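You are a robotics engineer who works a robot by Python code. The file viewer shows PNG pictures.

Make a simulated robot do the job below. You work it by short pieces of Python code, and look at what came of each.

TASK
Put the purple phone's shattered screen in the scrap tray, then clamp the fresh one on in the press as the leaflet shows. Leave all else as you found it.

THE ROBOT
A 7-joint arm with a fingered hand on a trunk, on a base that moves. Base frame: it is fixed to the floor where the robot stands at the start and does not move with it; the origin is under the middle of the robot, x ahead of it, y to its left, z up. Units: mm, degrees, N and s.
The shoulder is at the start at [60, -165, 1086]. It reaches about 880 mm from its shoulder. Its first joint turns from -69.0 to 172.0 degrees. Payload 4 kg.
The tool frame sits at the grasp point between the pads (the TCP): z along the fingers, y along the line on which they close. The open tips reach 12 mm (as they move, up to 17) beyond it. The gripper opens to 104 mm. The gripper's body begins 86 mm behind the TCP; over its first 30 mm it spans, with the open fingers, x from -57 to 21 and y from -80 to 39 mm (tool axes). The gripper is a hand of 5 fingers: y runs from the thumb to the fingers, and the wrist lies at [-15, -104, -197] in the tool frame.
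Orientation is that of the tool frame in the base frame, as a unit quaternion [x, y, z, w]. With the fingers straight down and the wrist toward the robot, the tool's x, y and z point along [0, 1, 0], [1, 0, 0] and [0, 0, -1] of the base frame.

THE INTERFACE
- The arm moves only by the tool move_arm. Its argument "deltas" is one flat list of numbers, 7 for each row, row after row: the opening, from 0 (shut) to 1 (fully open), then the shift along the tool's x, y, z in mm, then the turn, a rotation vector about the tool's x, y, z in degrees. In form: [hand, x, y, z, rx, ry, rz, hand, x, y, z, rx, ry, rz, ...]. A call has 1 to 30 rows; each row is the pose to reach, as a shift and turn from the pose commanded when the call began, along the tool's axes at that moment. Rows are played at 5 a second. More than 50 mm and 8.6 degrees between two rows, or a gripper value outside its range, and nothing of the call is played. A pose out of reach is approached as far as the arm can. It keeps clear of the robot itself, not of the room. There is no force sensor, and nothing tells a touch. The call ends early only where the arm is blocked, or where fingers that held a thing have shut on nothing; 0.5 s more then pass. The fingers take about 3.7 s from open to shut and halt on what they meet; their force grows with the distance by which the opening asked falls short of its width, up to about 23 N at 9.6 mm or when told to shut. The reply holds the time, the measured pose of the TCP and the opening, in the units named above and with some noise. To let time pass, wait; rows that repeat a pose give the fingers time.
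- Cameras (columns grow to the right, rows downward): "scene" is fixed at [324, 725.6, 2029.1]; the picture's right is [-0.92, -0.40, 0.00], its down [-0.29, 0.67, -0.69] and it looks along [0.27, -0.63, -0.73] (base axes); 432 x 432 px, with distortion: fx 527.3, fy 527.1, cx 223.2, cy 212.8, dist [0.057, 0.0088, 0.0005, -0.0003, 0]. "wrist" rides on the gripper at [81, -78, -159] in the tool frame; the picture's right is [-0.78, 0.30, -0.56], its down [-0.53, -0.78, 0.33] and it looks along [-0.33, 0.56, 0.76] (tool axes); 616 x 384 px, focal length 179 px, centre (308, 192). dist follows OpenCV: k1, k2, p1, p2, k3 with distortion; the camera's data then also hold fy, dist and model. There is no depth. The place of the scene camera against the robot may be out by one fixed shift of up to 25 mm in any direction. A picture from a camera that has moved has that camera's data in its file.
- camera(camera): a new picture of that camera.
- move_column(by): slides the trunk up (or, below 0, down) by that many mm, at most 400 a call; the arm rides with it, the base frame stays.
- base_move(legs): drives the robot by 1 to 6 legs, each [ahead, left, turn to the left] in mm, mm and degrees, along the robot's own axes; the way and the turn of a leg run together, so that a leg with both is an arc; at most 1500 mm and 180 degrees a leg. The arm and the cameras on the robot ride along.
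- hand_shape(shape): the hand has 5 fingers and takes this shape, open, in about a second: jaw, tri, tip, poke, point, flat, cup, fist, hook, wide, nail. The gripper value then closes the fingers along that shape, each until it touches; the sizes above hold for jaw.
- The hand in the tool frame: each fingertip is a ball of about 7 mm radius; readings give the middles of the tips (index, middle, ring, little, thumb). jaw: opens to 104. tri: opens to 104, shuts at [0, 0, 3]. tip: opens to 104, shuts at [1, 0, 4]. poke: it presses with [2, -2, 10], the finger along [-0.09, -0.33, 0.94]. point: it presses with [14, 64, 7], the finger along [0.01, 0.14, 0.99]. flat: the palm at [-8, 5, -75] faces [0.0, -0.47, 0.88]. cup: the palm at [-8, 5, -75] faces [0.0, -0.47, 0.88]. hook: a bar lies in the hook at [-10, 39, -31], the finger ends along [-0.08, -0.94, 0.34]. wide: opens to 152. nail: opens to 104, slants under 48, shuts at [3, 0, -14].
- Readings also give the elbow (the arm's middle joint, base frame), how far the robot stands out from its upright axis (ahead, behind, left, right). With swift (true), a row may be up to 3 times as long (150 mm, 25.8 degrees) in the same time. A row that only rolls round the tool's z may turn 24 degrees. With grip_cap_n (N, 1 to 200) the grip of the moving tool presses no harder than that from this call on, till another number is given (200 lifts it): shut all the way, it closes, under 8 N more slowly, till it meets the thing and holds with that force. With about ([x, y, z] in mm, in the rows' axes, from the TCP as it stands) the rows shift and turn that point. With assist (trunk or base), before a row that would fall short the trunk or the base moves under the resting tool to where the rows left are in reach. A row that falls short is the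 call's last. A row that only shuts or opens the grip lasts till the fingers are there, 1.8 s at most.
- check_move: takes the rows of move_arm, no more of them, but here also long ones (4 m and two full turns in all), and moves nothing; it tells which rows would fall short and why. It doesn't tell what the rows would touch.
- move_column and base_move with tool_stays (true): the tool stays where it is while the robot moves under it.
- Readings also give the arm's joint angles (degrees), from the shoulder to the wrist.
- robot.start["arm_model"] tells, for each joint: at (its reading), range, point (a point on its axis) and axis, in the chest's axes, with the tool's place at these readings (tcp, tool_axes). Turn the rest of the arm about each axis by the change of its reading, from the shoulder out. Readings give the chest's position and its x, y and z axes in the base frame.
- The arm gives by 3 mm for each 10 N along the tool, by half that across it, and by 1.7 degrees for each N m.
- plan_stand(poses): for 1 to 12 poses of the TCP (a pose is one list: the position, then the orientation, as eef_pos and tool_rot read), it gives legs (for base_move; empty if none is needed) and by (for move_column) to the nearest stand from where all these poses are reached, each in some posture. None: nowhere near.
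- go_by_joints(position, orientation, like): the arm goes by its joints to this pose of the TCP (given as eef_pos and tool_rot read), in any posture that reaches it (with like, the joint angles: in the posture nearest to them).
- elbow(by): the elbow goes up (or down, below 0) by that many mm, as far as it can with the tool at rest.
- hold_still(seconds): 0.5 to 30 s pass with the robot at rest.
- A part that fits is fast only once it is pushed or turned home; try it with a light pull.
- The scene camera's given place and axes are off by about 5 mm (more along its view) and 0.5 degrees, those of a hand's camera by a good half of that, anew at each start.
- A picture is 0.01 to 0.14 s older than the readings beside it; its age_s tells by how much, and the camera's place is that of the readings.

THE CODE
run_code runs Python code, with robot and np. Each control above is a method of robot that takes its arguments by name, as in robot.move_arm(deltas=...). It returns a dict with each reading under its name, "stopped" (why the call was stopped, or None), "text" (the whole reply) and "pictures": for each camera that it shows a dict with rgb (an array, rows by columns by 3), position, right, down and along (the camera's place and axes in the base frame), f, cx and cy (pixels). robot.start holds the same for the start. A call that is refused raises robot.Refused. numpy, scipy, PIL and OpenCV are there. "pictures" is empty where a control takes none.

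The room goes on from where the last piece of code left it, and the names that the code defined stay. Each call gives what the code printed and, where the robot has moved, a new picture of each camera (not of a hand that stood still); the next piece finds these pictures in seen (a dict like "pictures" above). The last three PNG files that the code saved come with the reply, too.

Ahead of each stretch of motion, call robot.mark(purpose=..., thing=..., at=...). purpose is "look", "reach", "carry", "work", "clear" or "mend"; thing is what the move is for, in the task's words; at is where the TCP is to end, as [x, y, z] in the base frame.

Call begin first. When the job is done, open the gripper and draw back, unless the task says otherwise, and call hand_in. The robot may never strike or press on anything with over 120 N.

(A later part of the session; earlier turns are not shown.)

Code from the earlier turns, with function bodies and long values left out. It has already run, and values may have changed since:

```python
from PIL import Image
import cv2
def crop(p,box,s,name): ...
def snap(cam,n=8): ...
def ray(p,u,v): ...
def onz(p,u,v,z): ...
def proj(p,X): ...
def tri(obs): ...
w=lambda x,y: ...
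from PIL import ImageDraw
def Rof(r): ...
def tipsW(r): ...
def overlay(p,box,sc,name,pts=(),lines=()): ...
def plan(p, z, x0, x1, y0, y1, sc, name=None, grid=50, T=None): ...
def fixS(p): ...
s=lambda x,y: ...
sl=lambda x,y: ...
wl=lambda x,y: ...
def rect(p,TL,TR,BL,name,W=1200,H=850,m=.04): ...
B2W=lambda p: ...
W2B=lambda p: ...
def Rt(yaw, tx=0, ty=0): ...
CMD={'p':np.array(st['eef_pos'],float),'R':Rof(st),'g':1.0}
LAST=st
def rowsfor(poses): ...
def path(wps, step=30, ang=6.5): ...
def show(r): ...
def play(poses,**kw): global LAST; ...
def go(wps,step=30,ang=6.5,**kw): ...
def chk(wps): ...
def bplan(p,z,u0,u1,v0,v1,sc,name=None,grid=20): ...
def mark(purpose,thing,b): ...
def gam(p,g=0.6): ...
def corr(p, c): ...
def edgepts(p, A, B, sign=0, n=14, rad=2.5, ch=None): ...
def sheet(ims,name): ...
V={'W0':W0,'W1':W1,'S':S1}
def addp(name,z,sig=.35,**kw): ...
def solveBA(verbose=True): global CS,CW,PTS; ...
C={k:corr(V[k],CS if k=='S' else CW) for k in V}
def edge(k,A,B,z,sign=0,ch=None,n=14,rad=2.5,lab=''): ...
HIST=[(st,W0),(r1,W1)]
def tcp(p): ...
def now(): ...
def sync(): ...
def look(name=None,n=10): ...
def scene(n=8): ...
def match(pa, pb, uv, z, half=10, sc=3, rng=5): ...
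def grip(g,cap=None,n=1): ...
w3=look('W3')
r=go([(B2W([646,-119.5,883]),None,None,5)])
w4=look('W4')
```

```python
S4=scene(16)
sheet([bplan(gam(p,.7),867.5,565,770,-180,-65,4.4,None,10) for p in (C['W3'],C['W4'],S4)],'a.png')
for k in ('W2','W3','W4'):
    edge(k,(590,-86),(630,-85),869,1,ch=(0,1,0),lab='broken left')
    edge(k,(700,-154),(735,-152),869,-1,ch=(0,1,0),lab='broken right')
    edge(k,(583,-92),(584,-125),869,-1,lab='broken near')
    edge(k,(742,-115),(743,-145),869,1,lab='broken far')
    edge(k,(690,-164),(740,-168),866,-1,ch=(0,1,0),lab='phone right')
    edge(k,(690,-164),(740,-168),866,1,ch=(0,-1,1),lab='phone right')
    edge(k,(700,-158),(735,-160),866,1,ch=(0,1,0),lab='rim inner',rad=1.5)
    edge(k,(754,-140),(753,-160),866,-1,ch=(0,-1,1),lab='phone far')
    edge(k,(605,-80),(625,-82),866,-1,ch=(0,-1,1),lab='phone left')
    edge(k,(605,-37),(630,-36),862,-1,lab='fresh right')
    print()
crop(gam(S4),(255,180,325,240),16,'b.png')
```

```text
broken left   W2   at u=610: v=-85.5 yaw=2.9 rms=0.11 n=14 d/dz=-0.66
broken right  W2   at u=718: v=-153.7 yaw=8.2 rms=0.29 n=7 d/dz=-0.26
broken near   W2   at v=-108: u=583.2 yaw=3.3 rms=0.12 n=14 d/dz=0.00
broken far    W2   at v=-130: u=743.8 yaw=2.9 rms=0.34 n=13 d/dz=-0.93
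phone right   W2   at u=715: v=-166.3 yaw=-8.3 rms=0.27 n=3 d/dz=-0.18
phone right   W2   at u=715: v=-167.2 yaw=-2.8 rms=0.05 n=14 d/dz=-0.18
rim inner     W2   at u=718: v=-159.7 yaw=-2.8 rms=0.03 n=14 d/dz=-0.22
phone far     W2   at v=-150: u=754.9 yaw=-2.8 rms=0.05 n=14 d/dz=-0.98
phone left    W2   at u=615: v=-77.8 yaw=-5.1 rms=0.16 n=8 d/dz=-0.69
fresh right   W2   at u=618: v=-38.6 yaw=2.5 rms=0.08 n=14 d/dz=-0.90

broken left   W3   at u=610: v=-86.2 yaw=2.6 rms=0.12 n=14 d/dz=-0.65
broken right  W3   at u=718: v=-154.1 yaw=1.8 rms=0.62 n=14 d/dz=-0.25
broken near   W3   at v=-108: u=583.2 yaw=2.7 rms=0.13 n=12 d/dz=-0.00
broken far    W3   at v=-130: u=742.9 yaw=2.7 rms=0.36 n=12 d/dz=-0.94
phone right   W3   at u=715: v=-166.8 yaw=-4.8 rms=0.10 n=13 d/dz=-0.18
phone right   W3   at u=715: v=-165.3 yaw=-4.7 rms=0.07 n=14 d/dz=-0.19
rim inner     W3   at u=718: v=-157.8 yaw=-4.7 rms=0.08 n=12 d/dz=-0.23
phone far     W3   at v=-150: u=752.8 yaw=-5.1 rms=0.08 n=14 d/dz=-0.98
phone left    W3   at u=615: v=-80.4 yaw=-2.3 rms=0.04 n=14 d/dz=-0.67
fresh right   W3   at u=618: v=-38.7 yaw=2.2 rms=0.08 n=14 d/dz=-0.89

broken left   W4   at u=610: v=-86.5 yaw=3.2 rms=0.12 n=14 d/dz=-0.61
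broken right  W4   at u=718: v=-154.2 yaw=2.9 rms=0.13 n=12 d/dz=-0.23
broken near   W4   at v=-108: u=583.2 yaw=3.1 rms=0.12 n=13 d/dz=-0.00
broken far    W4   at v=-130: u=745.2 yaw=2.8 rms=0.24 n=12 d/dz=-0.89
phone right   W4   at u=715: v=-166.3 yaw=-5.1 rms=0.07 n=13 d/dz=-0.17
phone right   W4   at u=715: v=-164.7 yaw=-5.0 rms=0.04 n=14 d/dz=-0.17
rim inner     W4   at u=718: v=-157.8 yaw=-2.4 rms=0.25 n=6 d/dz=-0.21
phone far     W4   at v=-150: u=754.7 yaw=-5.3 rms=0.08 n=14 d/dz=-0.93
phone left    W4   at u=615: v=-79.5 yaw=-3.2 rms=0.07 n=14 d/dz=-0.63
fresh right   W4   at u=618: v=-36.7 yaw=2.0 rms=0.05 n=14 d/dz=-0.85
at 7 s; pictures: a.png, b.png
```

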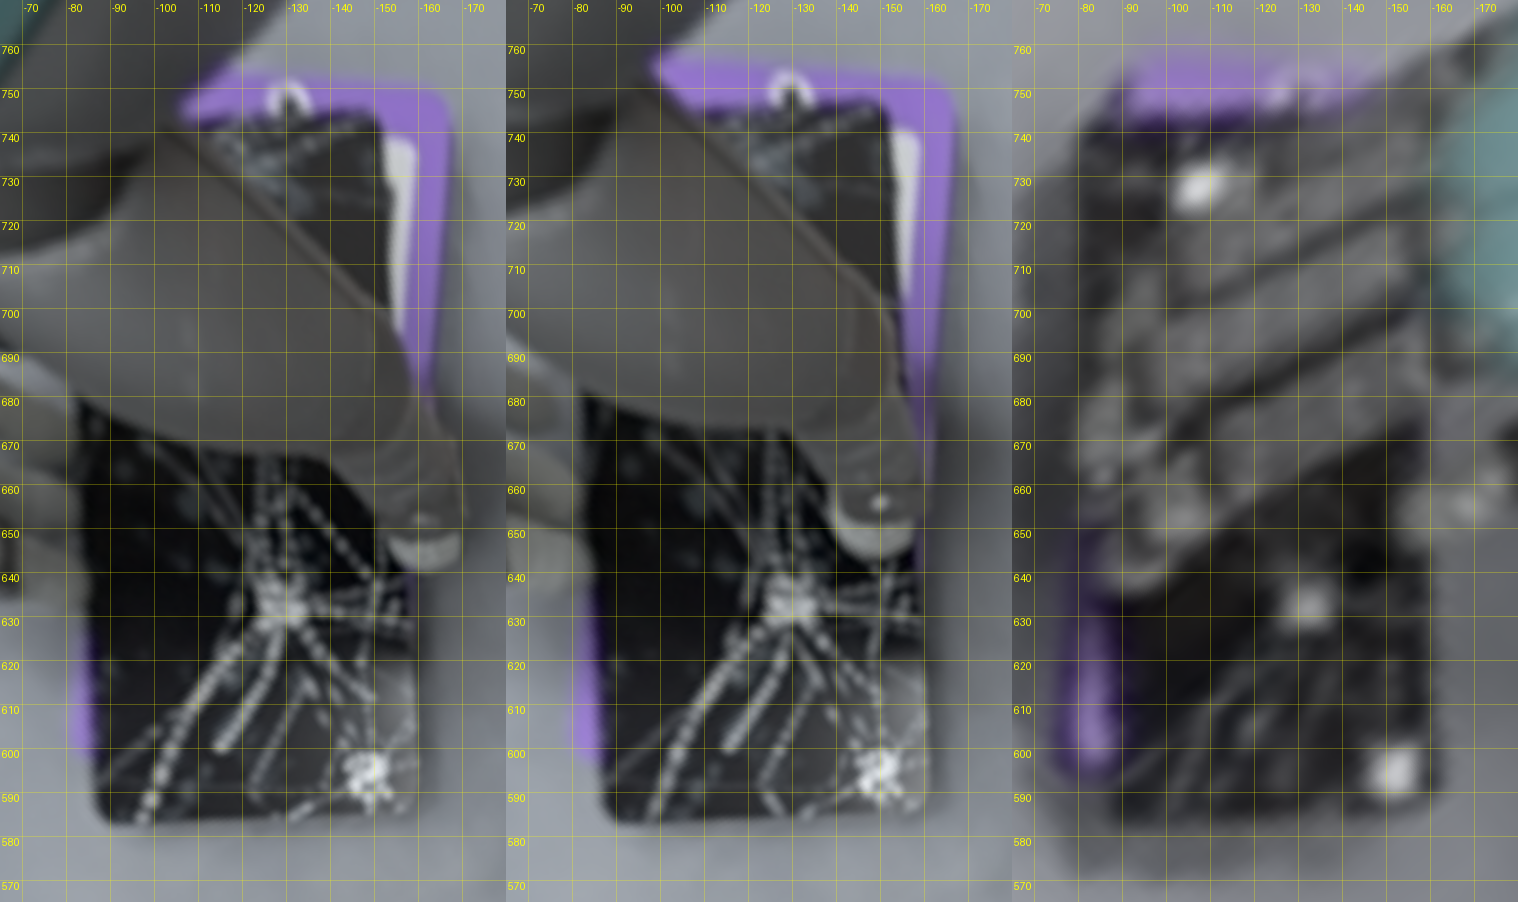

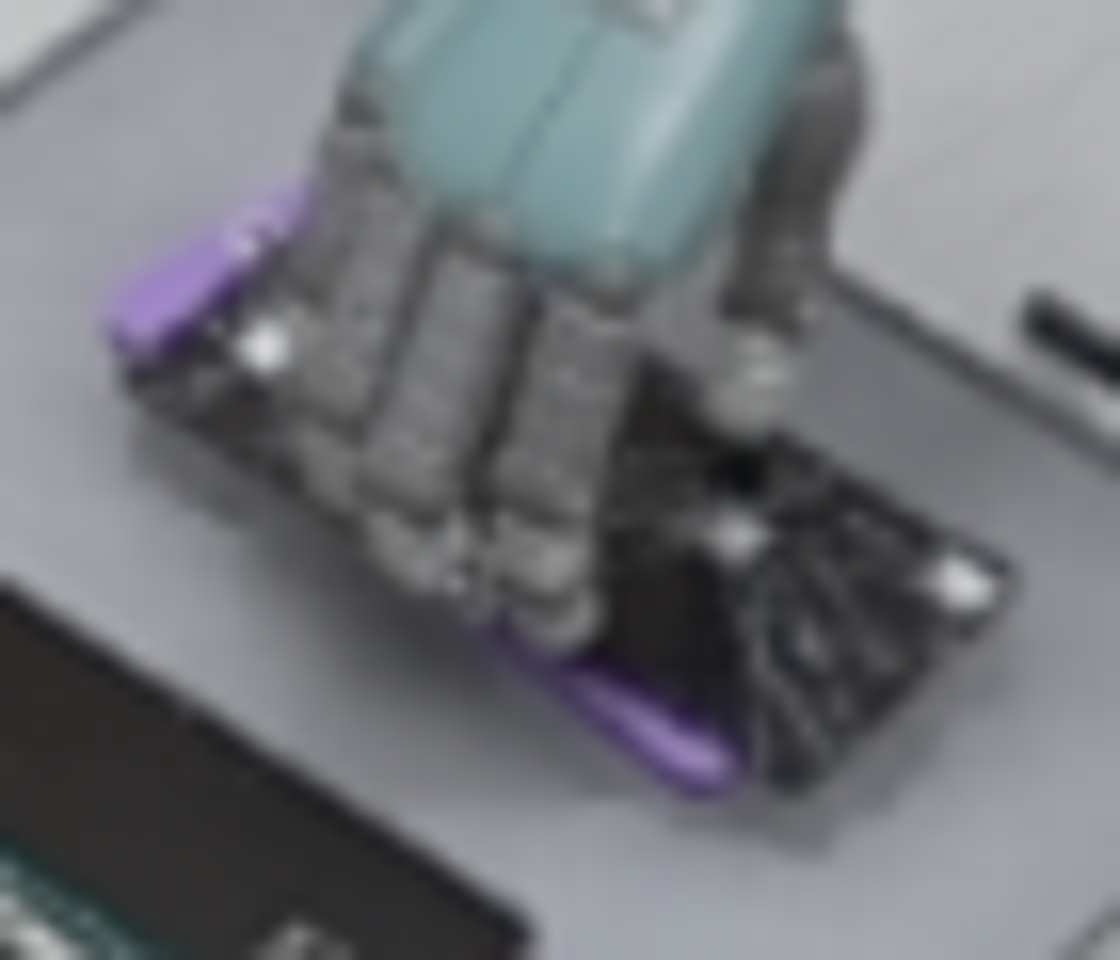

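```python
def balls(p,box,sc,name,T,rad=(7,7,7,7,8)):
    im=Image.fromarray(p['rgb']).crop(box); im=im.resize((int(im.width*sc),int(im.height*sc)),Image.LANCZOS); d=ImageDraw.Draw(im)
    for X,rr in zip(T,rad):
        a=X-p['position'];a/=np.linalg.norm(a);e1=np.cross(a,[0,0,1.]);e1/=np.linalg.norm(e1);e2=np.cross(a,e1)
        t=np.linspace(0,6.283,25)[:,None]; uv=(proj(p,X+rr*(np.cos(t)*e1+np.sin(t)*e2))-box[:2])*sc
        for q in uv: d.point(tuple(q),fill=(0,255,0)); d.point((q[0]+1,q[1]),fill=(0,255,0))
    if name: im.save(name)
    return im
t4=B2W([645.9,-119.7,884.6]); R4=Rof(r)
T4=t4+np.array(r['fingertips'])@R4.T
print(W2B(T4))
balls(gam(S4),(265,190,315,230),24,'a.png',T4)
balls(gam(C['W4']),(270,170,350,280),11,'b.png',tcp(V['W4'])[0]+np.array(r['fingertips'])@R4.T)
r3=HIST[-2][0]
balls(gam(C['W3']),(270,170,350,285),11,'c.png',tcp(V['W3'])[0]+np.array(r3['fingertips'])@R4.T)
```

```text
[[ 637.6  -85.5  879.5]
 [ 655.2  -81.2  879.6]
 [ 670.8  -80.   881.3]
 [ 686.1  -79.3  893. ]
 [ 647.6 -154.6  883.4]]
at 7 s; pictures: a.png, b.png, c.png
```

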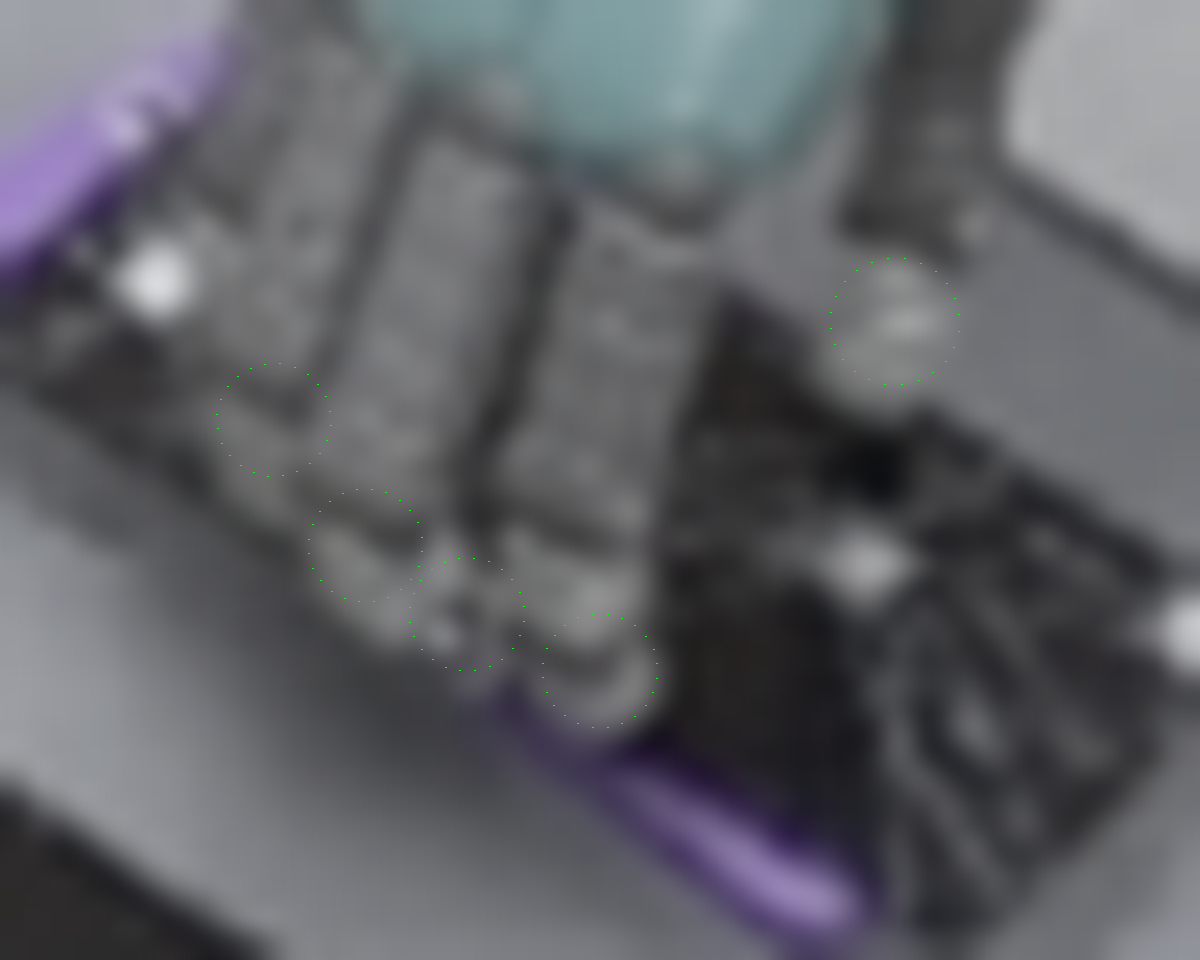

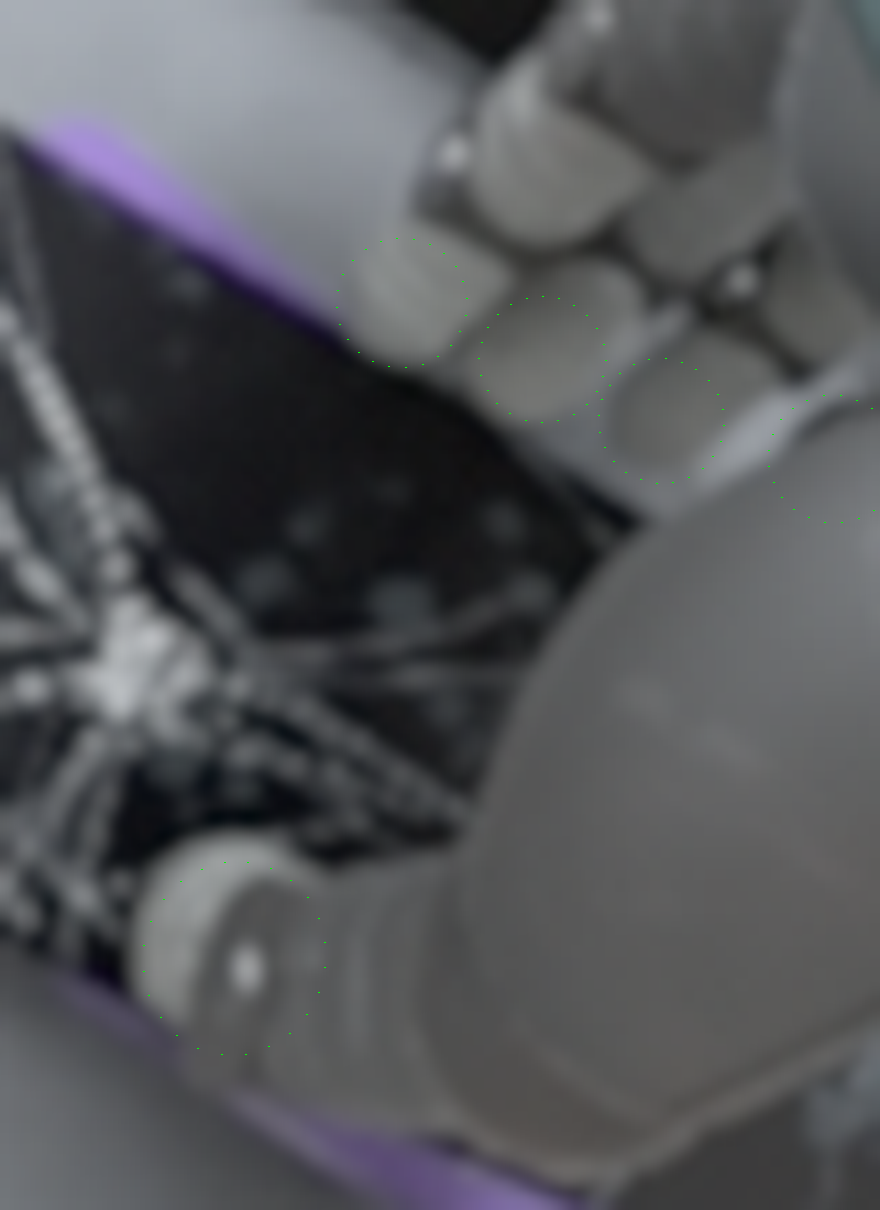

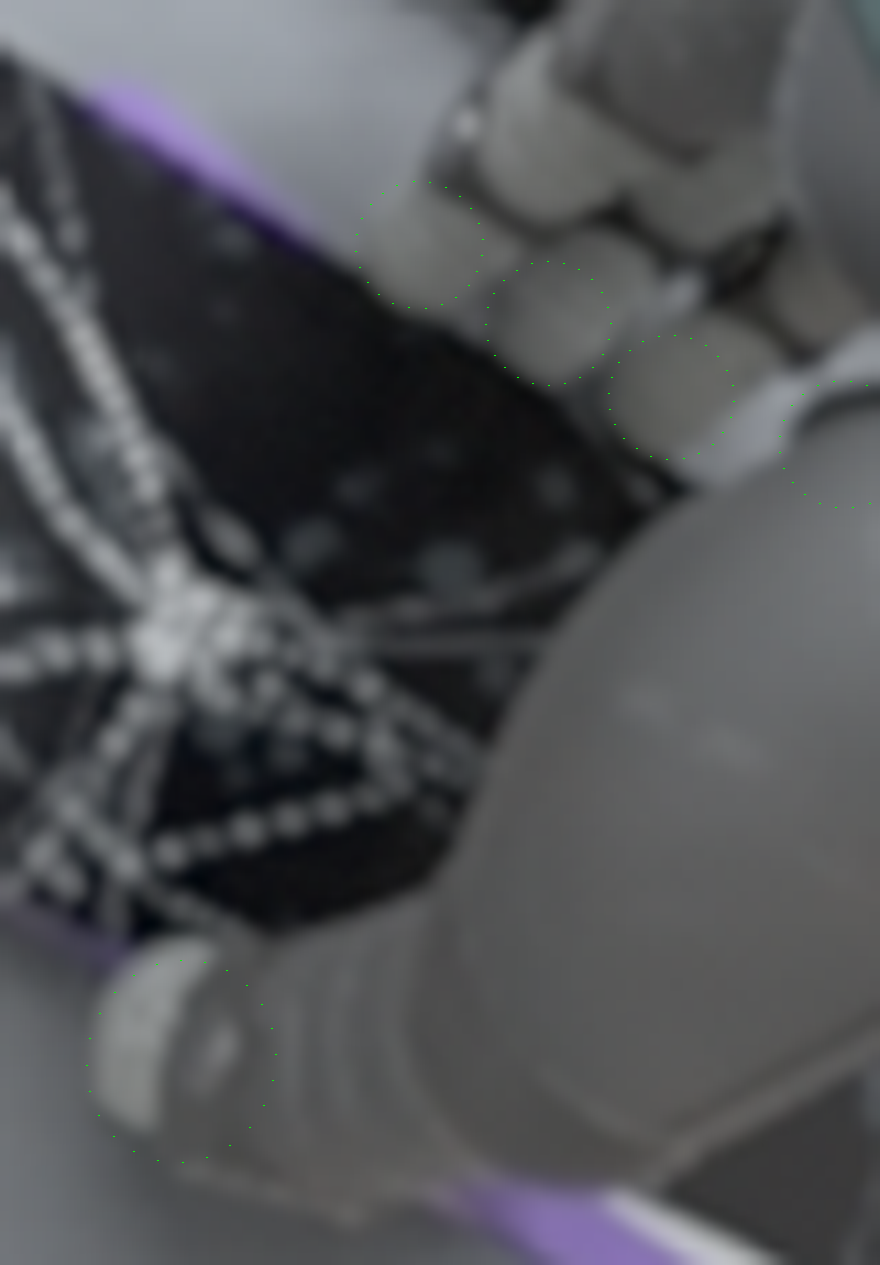

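```python
CMD['p']=B2W([645.9,-119.7,884.7]); CMD['g']=0.55
Rg=Rt(92.9,0,0)
chk([(B2W([668,-119,879]),Rg,.4),(B2W([625,-115,879]),Rg,.4),(B2W([582,-116,886]),Rg,.84),(B2W([582,-116,870]),Rt(92.9,0,5),.84)])
mark('mend','shattered screen',[668,-119.5,879])
r=go([(B2W([668,-119.5,886]),Rg,0.4,7),(B2W([668,-119.5,879]),Rg,0.4,3.5)])
w5=look('W5')
balls(gam(w5),(180,130,400,330),5.5,'a.png',tcp(V['W5'])[0]+np.array(r['fingertips'])@Rof(r).T)
for n in ['imp2','imp3','crk','b_nl','peg1','peg2','peg3','f_txt','f_dot']:
    X=PTS[n]; q,sc_=match(C['W4'],C['W5'],X[:2],X[2]); print(n,X,None if q is None else q-X[:2],round(sc_,2))
```

```text
every row is in reach
fingertips at the last pose, as now bent (base frame): [[504.0, -285.0, 866.0], [521.0, -288.0, 865.0], [537.0, -293.0, 868.0], [552.0, -298.0, 878.0], [488.0, -353.0, 867.0]]
t 8.4 stopped None | bench [ 668.8 -117.9  881.3] cmd [ 668.  -119.5  879. ] roterr [-0.3  0.1 -0.1] grip 41.4
  joints [-65.7, 123.1, 46.4, 65.8, 150.2, -66.6, -83.7] elbow [247.2, -443.3, 1155.8] trunk [-581.0, 329.0] base [0.3, -1.3, 0.2]
  tips [[6.0, 27.0, 3.6], [-11.5, 28.0, 3.8], [-27.1, 28.8, -0.5], [-43.3, 30.7, -11.7], [-0.2, -27.5, 2.8]]
tcp(cam) [ 667.6 -117.2  882.6] err [-0.4  2.3  3.6] rot [-0.31, 0.12, -0.16]
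imp2 [ 630.8 -128.4  869.2] [-0.   0.5] 0.94
imp3 [ 592.8 -148.   868.9] [0.2 0.5] 0.98
crk [ 601.  -115.7  868.8] [0.5 0.4] 0.98
b_nl [ 567.  -206.6  861.9] [-0.   0.2] 1.0
peg1 [ 619.1 -218.1  867.6] [ 1.6 -0. ] 0.98
peg2 [ 730.3 -217.7  867.8] [0.4 0.3] 1.0
peg3 [ 590.7 -237.2  867. ] [-0.1  0.1] 1.0
f_txt [620.1  -1.7 861.5] [0.1 2.1] 0.91
f_dot [612.7  24.8 862.3] [-0.3  1.6] 0.9
at 8 s; pictures: scene, wrist, a.png
```

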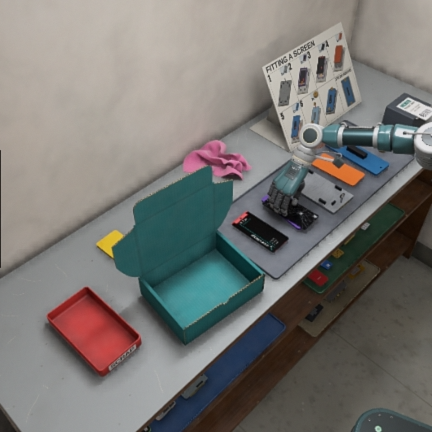

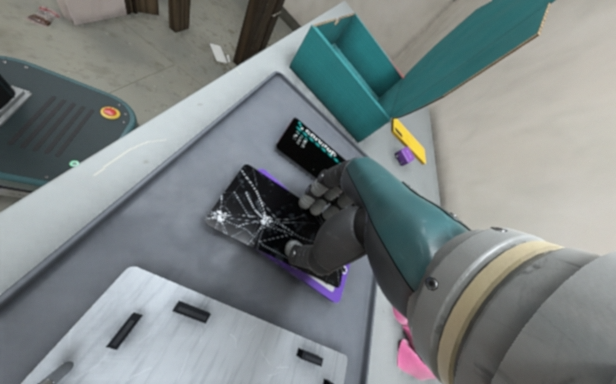

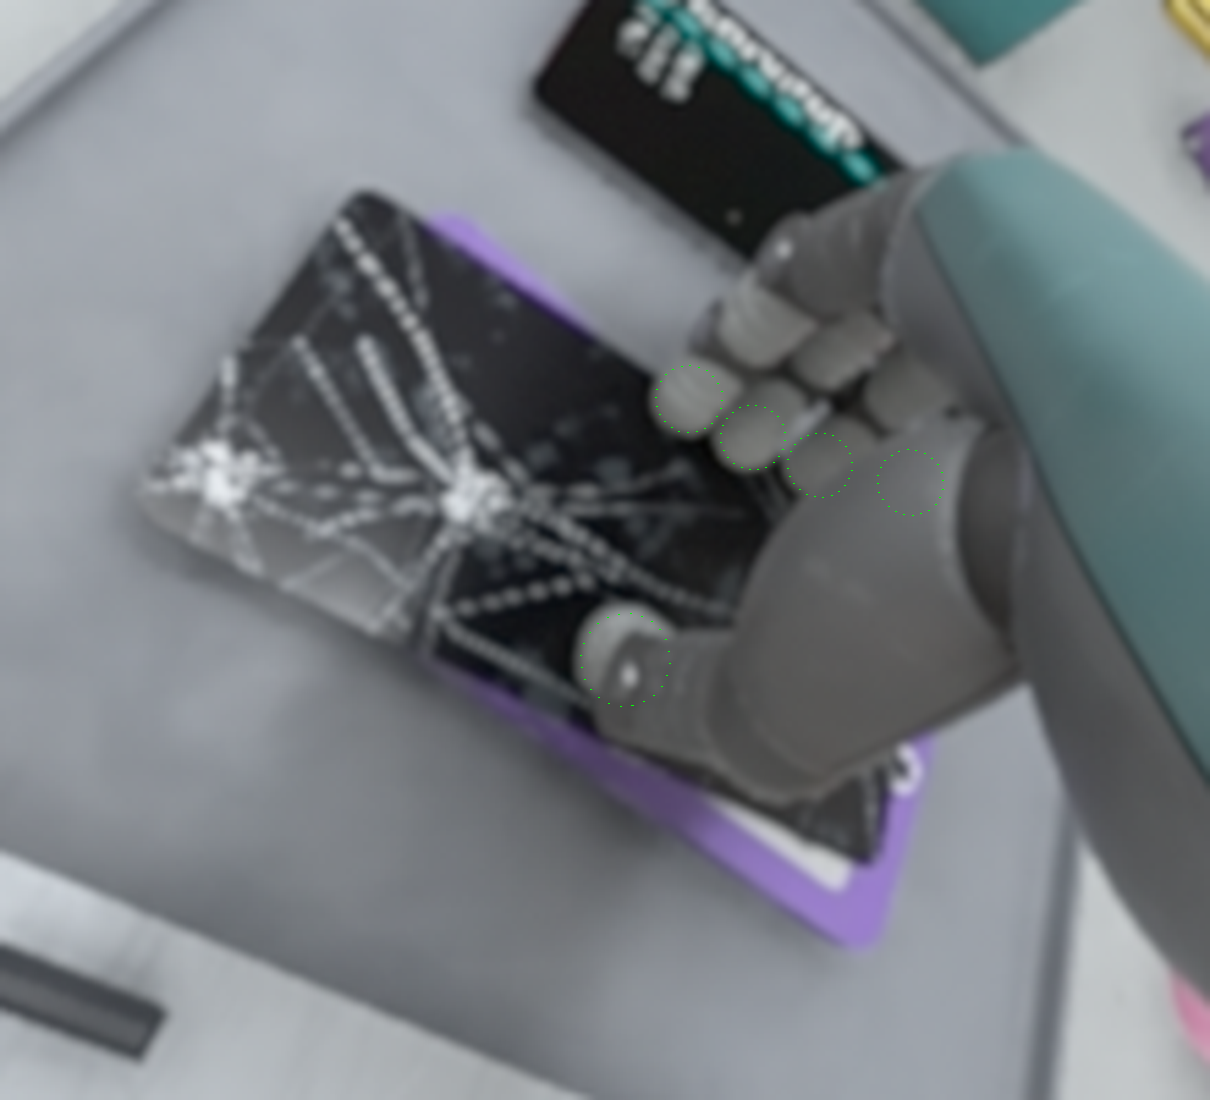

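```python
mark('mend','shattered screen',[626,-115,880])
r=go([(B2W([650,-117.5,879.7]),Rg,0.4,7)])
w6=look('W6')
sheet([bplan(gam(C[k],.7),869,520,780,-230,-45,3.5,None,20) for k in ('W5','W6')],'b.png')
```

```text
t 9.5 stopped None | bench [ 649.9 -116.6  882.4] cmd [ 650.  -117.5  879.7] roterr [-0.  -0.1 -0.1] grip 43.1
  joints [-62.8, 120.4, 45.1, 72.0, 147.7, -64.2, -81.0] elbow [230.9, -450.3, 1157.1] trunk [-581.0, 329.0] base [0.3, -1.3, 0.2]
  tips [[6.0, 27.0, 3.6], [-11.5, 28.0, 3.8], [-27.1, 28.8, -0.5], [-43.3, 30.7, -11.7], [0.0, -30.9, 2.5]]
tcp(cam) [ 650.4 -115.6  881.9] err [0.4 1.9 2.2] rot [-0.23, -0.11, -0.11]
at 9 s; pictures: scene, wrist, b.png
```

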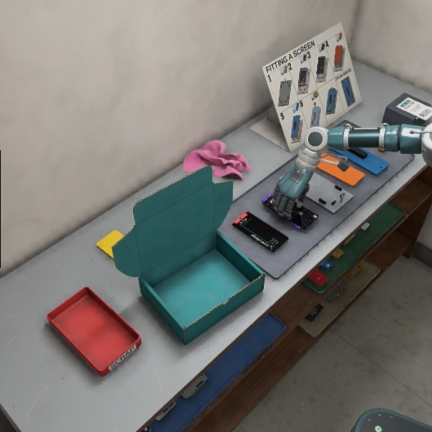

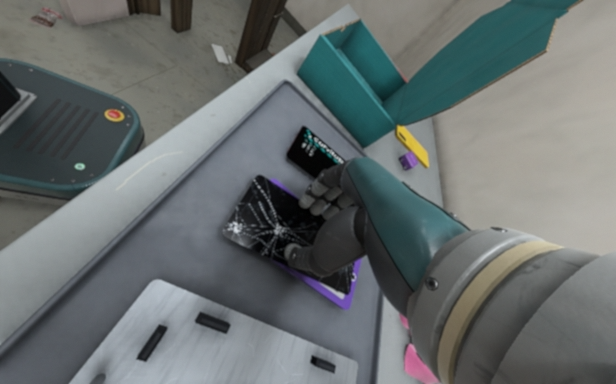

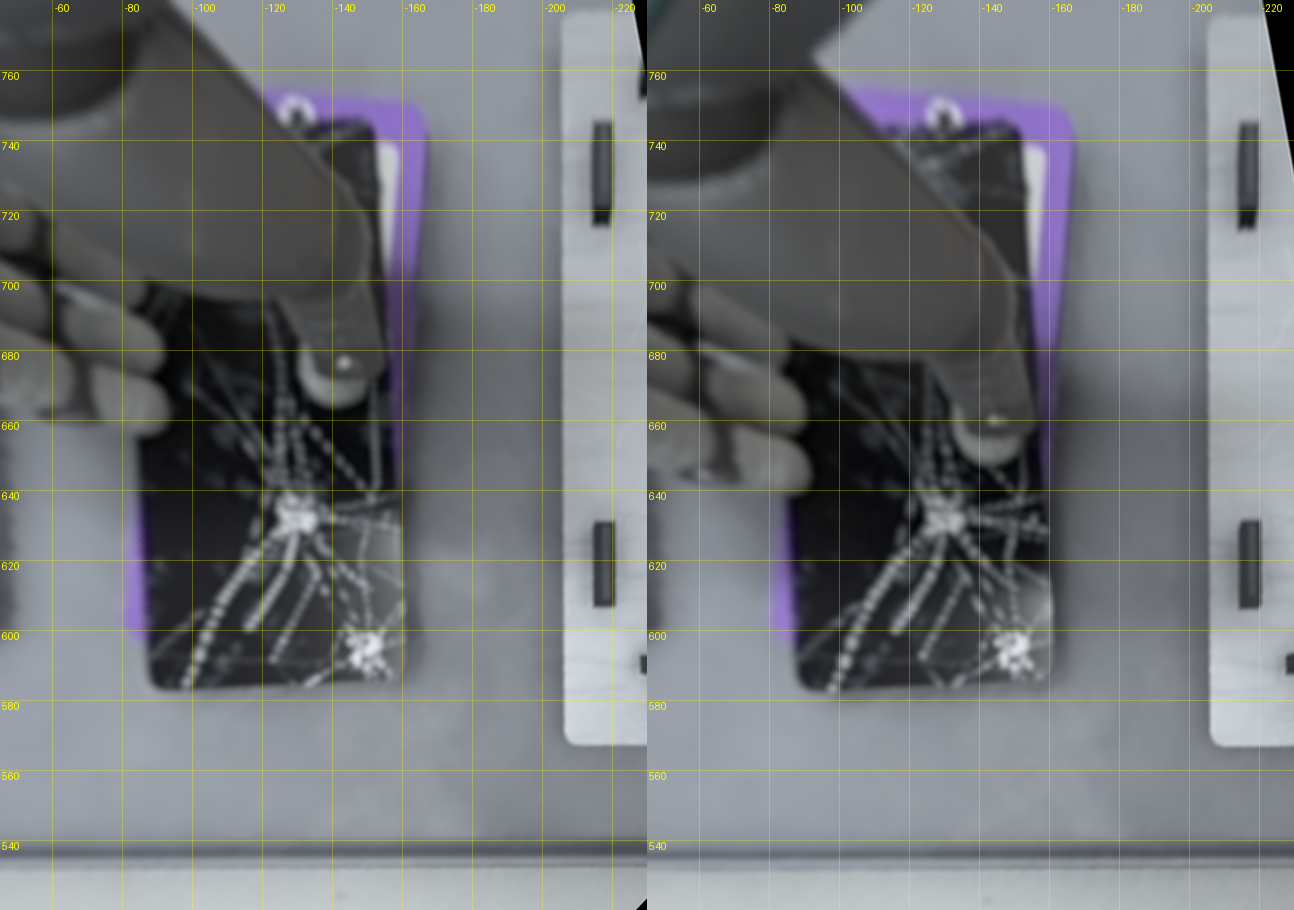

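```python
Rg=Rt(92.9,1.5,0)
r=go([(B2W([649,-117.5,876.5]),Rg,0.4,2),(B2W([632,-117,876.5]),Rg,0.4,6)])
w7=look('W7')
sheet([bplan(gam(C[k],.7),869,520,780,-230,-45,3.5,None,20) for k in ('W6','W7')],'b.png')
```

```text
t 11.0 stopped None | bench [ 633.7 -115.6  881.2] cmd [ 632.  -117.   876.5] roterr [-0.6 -0.3  0. ] grip 42.1
  joints [-59.7, 118.1, 43.5, 77.7, 144.6, -62.0, -77.7] elbow [216.9, -460.3, 1158.9] trunk [-581.0, 329.0] base [0.3, -1.3, 0.2]
  tips [[6.0, 27.0, 3.6], [-11.5, 28.0, 3.8], [-27.1, 28.8, -0.5], [-43.3, 30.7, -11.7], [0.2, -27.8, 2.7]]
tcp(cam) [ 634.2 -115.8  880.3] err [2.2 1.2 3.8] rot [-0.66, -0.27, 0.23]
at 11 s; pictures: scene, wrist, b.png
```

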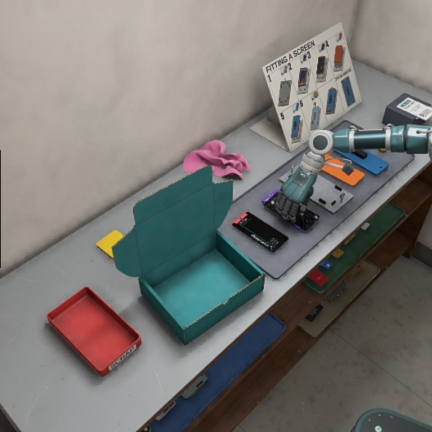

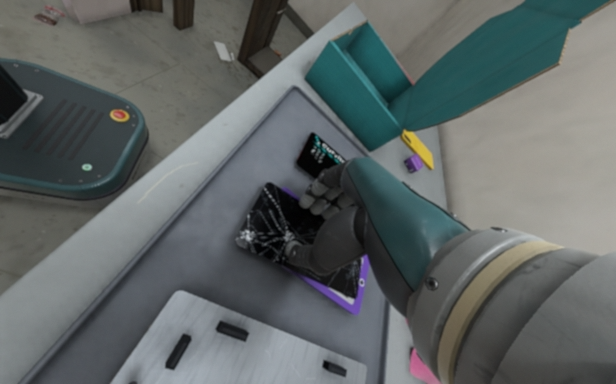

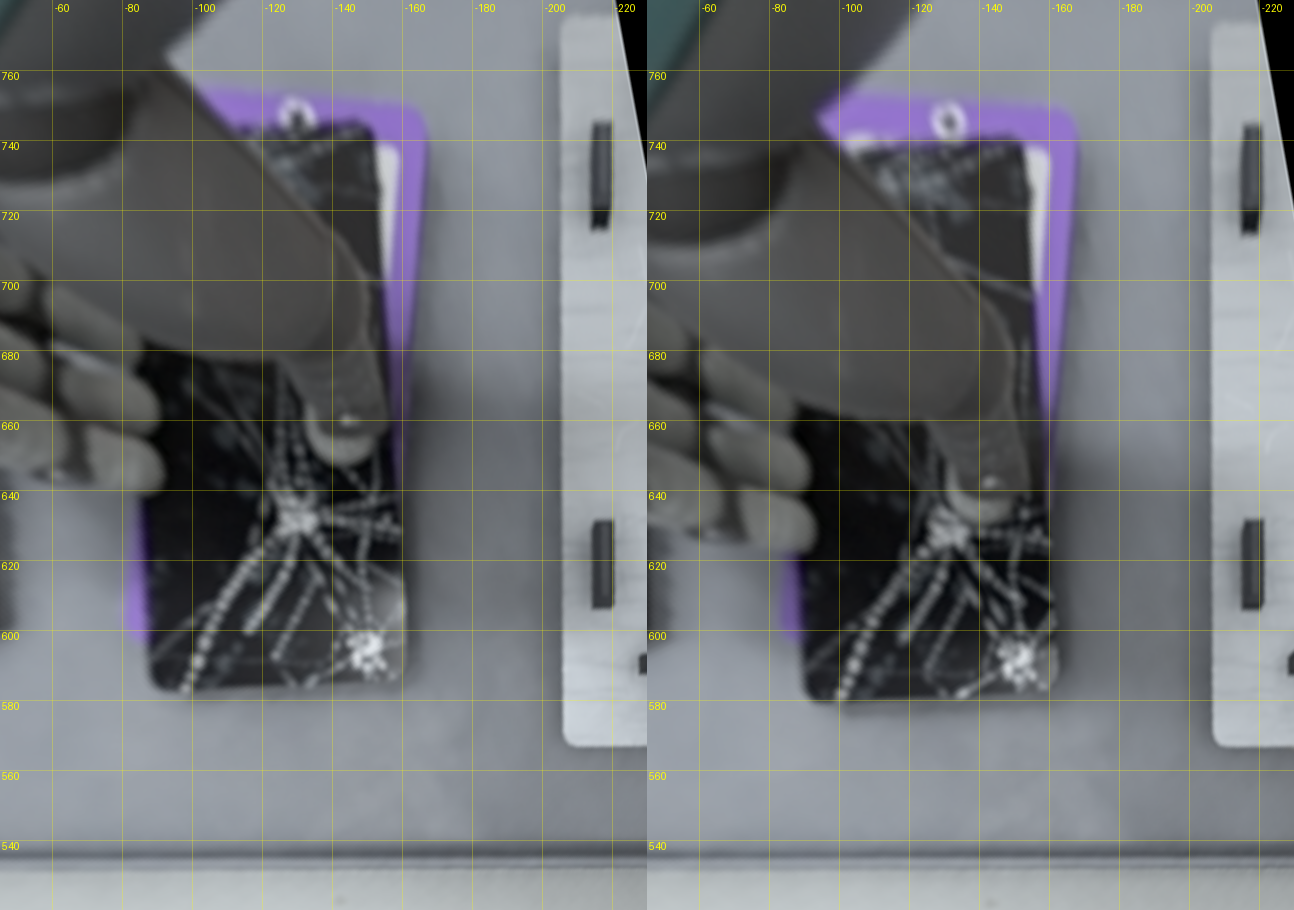

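```python
def shape(sname):
    global LAST
    r=robot.hand_shape(shape=sname); LAST=r; CMD['g']=1.0; show(r); return r
for k in ('W7',):
    edge(k,(586,-89),(616,-87),870,1,ch=(0,1,0),lab='broken left')
    edge(k,(702,-154),(732,-152),870,-1,ch=(0,1,0),lab='broken right')
    edge(k,(580,-95),(581,-125),870,-1,lab='broken near')
    edge(k,(580,-206),(740,-206),863,-1,lab='base left')
mark('mend','shattered screen',[590,-124,872])
r=go([(B2W([630,-117,886]),Rg,0.4,10),(B2W([590,-124.5,891]),Rt(93.5,0,0),0.6,14)])
r=shape('tip')
w8=look('W8')
sheet([bplan(gam(C[k],.7),870,520,780,-230,-45,3.5,None,20) for k in ('W7','W8')],'b.png')
```

```text
broken left   W7   at u=601: v=-89.2 yaw=3.0 rms=0.09 n=14 d/dz=-0.62
broken right  W7   at u=717: v=-154.7 yaw=2.6 rms=0.16 n=11 d/dz=-0.23
broken near   W7   at v=-110: u=579.6 yaw=3.3 rms=0.15 n=12 d/dz=-0.13
base left     W7   at u=660: v=-206.8 yaw=0.1 rms=0.03 n=14 d/dz=0.07
t 12.3 stopped None | bench [ 591.6 -123.8  890. ] cmd [ 590.  -124.5  891. ] roterr [0.  0.1 0.2] grip 61.5
  joints [-52.4, 110.9, 41.0, 88.3, 139.1, -62.0, -72.7] elbow [176.2, -478.0, 1154.9] trunk [-581.0, 329.0] base [0.3, -1.3, 0.2]
  tips [[6.6, 37.7, 4.3], [-10.5, 37.7, 3.5], [-26.9, 38.7, 0.9], [-42.1, 38.5, -12.2], [0.1, -38.7, 3.5]]
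t 13.2 stopped None | bench [ 591.6 -123.7  890. ] cmd [ 590.  -124.5  891. ] roterr [0.  0.2 0.2] grip 97.3
  joints [-52.5, 110.9, 41.0, 88.3, 139.1, -62.1, -72.7] elbow [176.2, -478.0, 1154.9] trunk [-581.0, 329.0] base [0.3, -1.3, 0.2]
  tips [[1.8, 58.2, 2.3], [-8.3, -3.1, -44.1], [-24.6, -6.8, -50.5], [-36.4, -7.4, -57.3], [-0.4, -58.7, 2.2]]
tcp(cam) [ 590.6 -123.8  889.1] err [ 0.6  0.7 -1.9] rot [0.04, 0.34, 0.23]
at 15 s; pictures: scene, wrist, b.png
```

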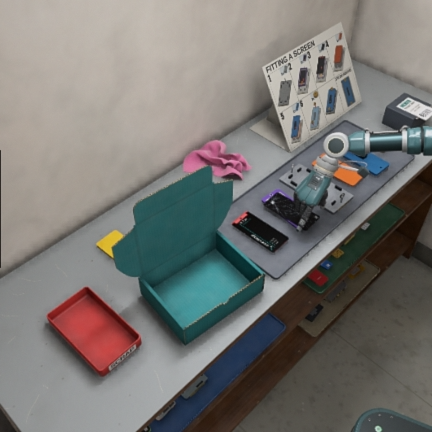

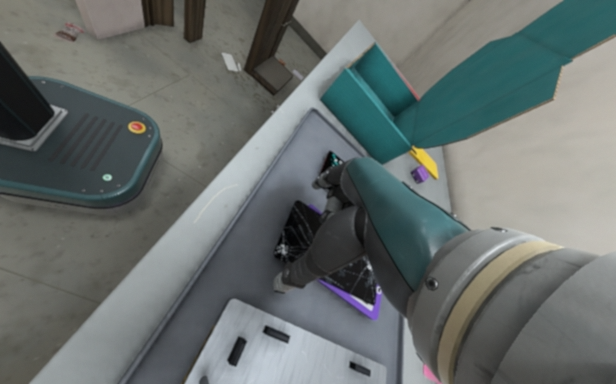

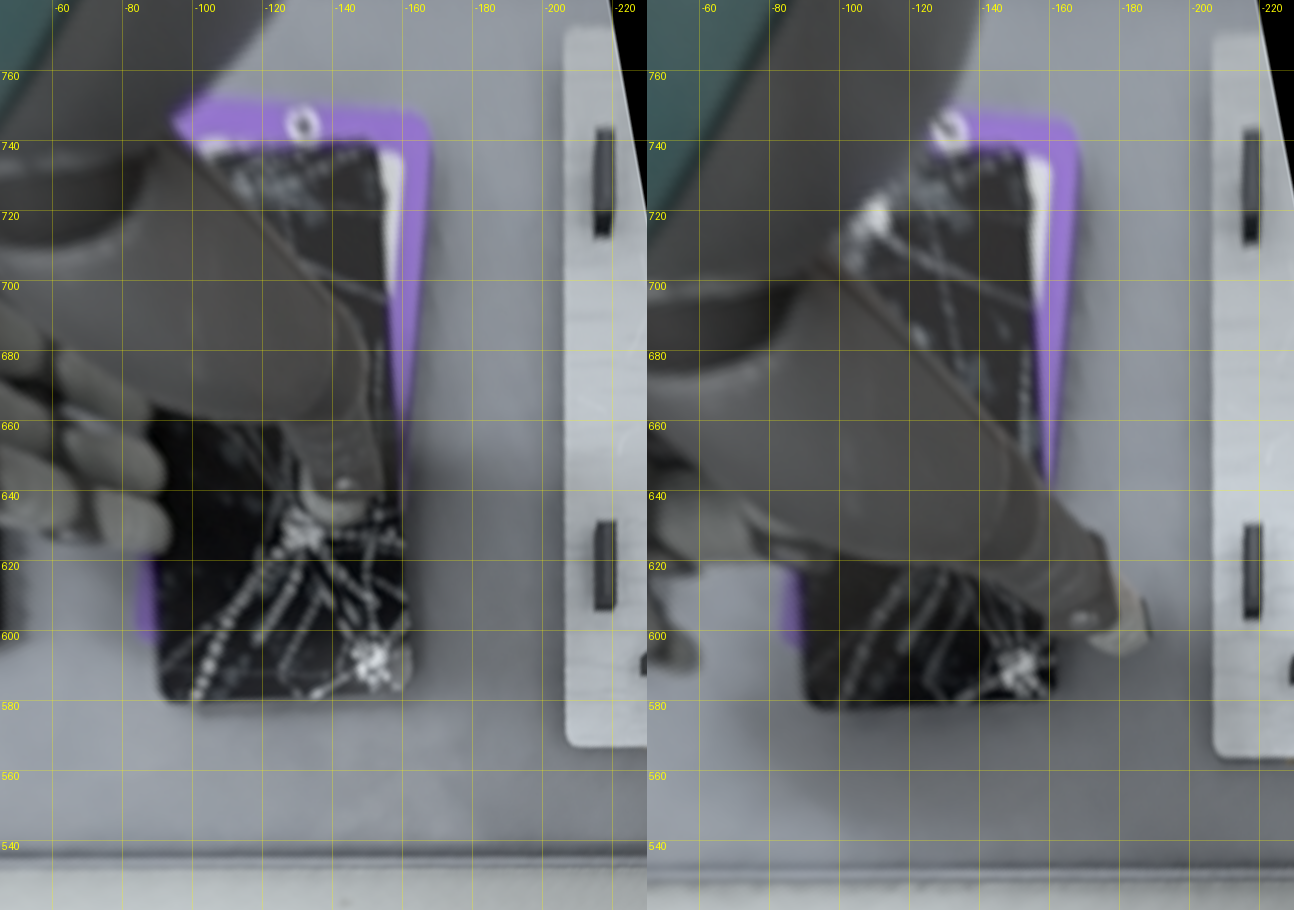

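```python
r=go([(B2W([589.5,-126.3,872.3]),None,0.82,6)])
r=grip(0.6,8)
if 68<r['grip_width']<76:
    mark('mend','shattered screen',[545,-114,872])
    r=go([(B2W([544.5,-114,872.6]),None,None,9)])
w9=look('W9')
sheet([bplan(gam(C[k],.7),870,510,780,-230,-45,3.5,None,20) for k in ('W8','W9')],'b.png')
crop(gam(scene()),(240,160,340,260),9,'a.png')
```

```text
t 17.8 stopped None | bench [ 588.8 -125.7  871. ] cmd [ 589.5 -126.3  872.3] roterr [0.  0.2 0.2] grip 88.2
  joints [-54.4, 110.5, 40.6, 88.6, 139.2, -60.2, -74.2] elbow [176.1, -479.6, 1150.5] trunk [-581.0, 329.0] base [0.3, -1.3, 0.2]
  tips [[0.3, 48.3, 5.2], [-9.1, -4.0, -48.1], [-25.3, -6.9, -55.5], [-37.2, -7.2, -62.3], [-0.3, -50.6, 4.2]]
t 19.1 stopped None | bench [ 588.8 -125.7  871.2] cmd [ 589.5 -126.3  872.3] roterr [0.  0.2 0.2] grip 69.4
  joints [-54.4, 110.5, 40.6, 88.6, 139.2, -60.2, -74.2] elbow [176.1, -479.6, 1150.5] trunk [-581.0, 329.0] base [0.3, -1.3, 0.2]
  tips [[-0.2, 41.1, 3.7], [-8.9, -3.0, -53.1], [-24.3, -7.1, -61.4], [-35.9, -7.5, -66.3], [-0.1, -43.6, 2.9]]
t 20.7 stopped None | bench [ 543.6 -114.7  872.7] cmd [ 544.5 -114.   872.6] roterr [-0.1 -0.2  0. ] grip 68.9
  joints [-48.3, 104.6, 38.0, 100.4, 131.9, -57.5, -66.2] elbow [143.4, -492.3, 1138.9] trunk [-581.0, 329.0] base [0.3, -1.3, 0.2]
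  tips [[-0.2, 41.1, 3.7], [-8.5, -1.5, -58.3], [-26.0, -5.5, -66.0], [-37.0, -5.0, -70.9], [-0.1, -43.6, 2.9]]
tcp(cam) [ 543.9 -114.3  871.1] err [-0.6 -0.3 -1.5] rot [-0.21, -0.13, 0.16]
at 21 s; pictures: scene, wrist, b.png, a.png
```

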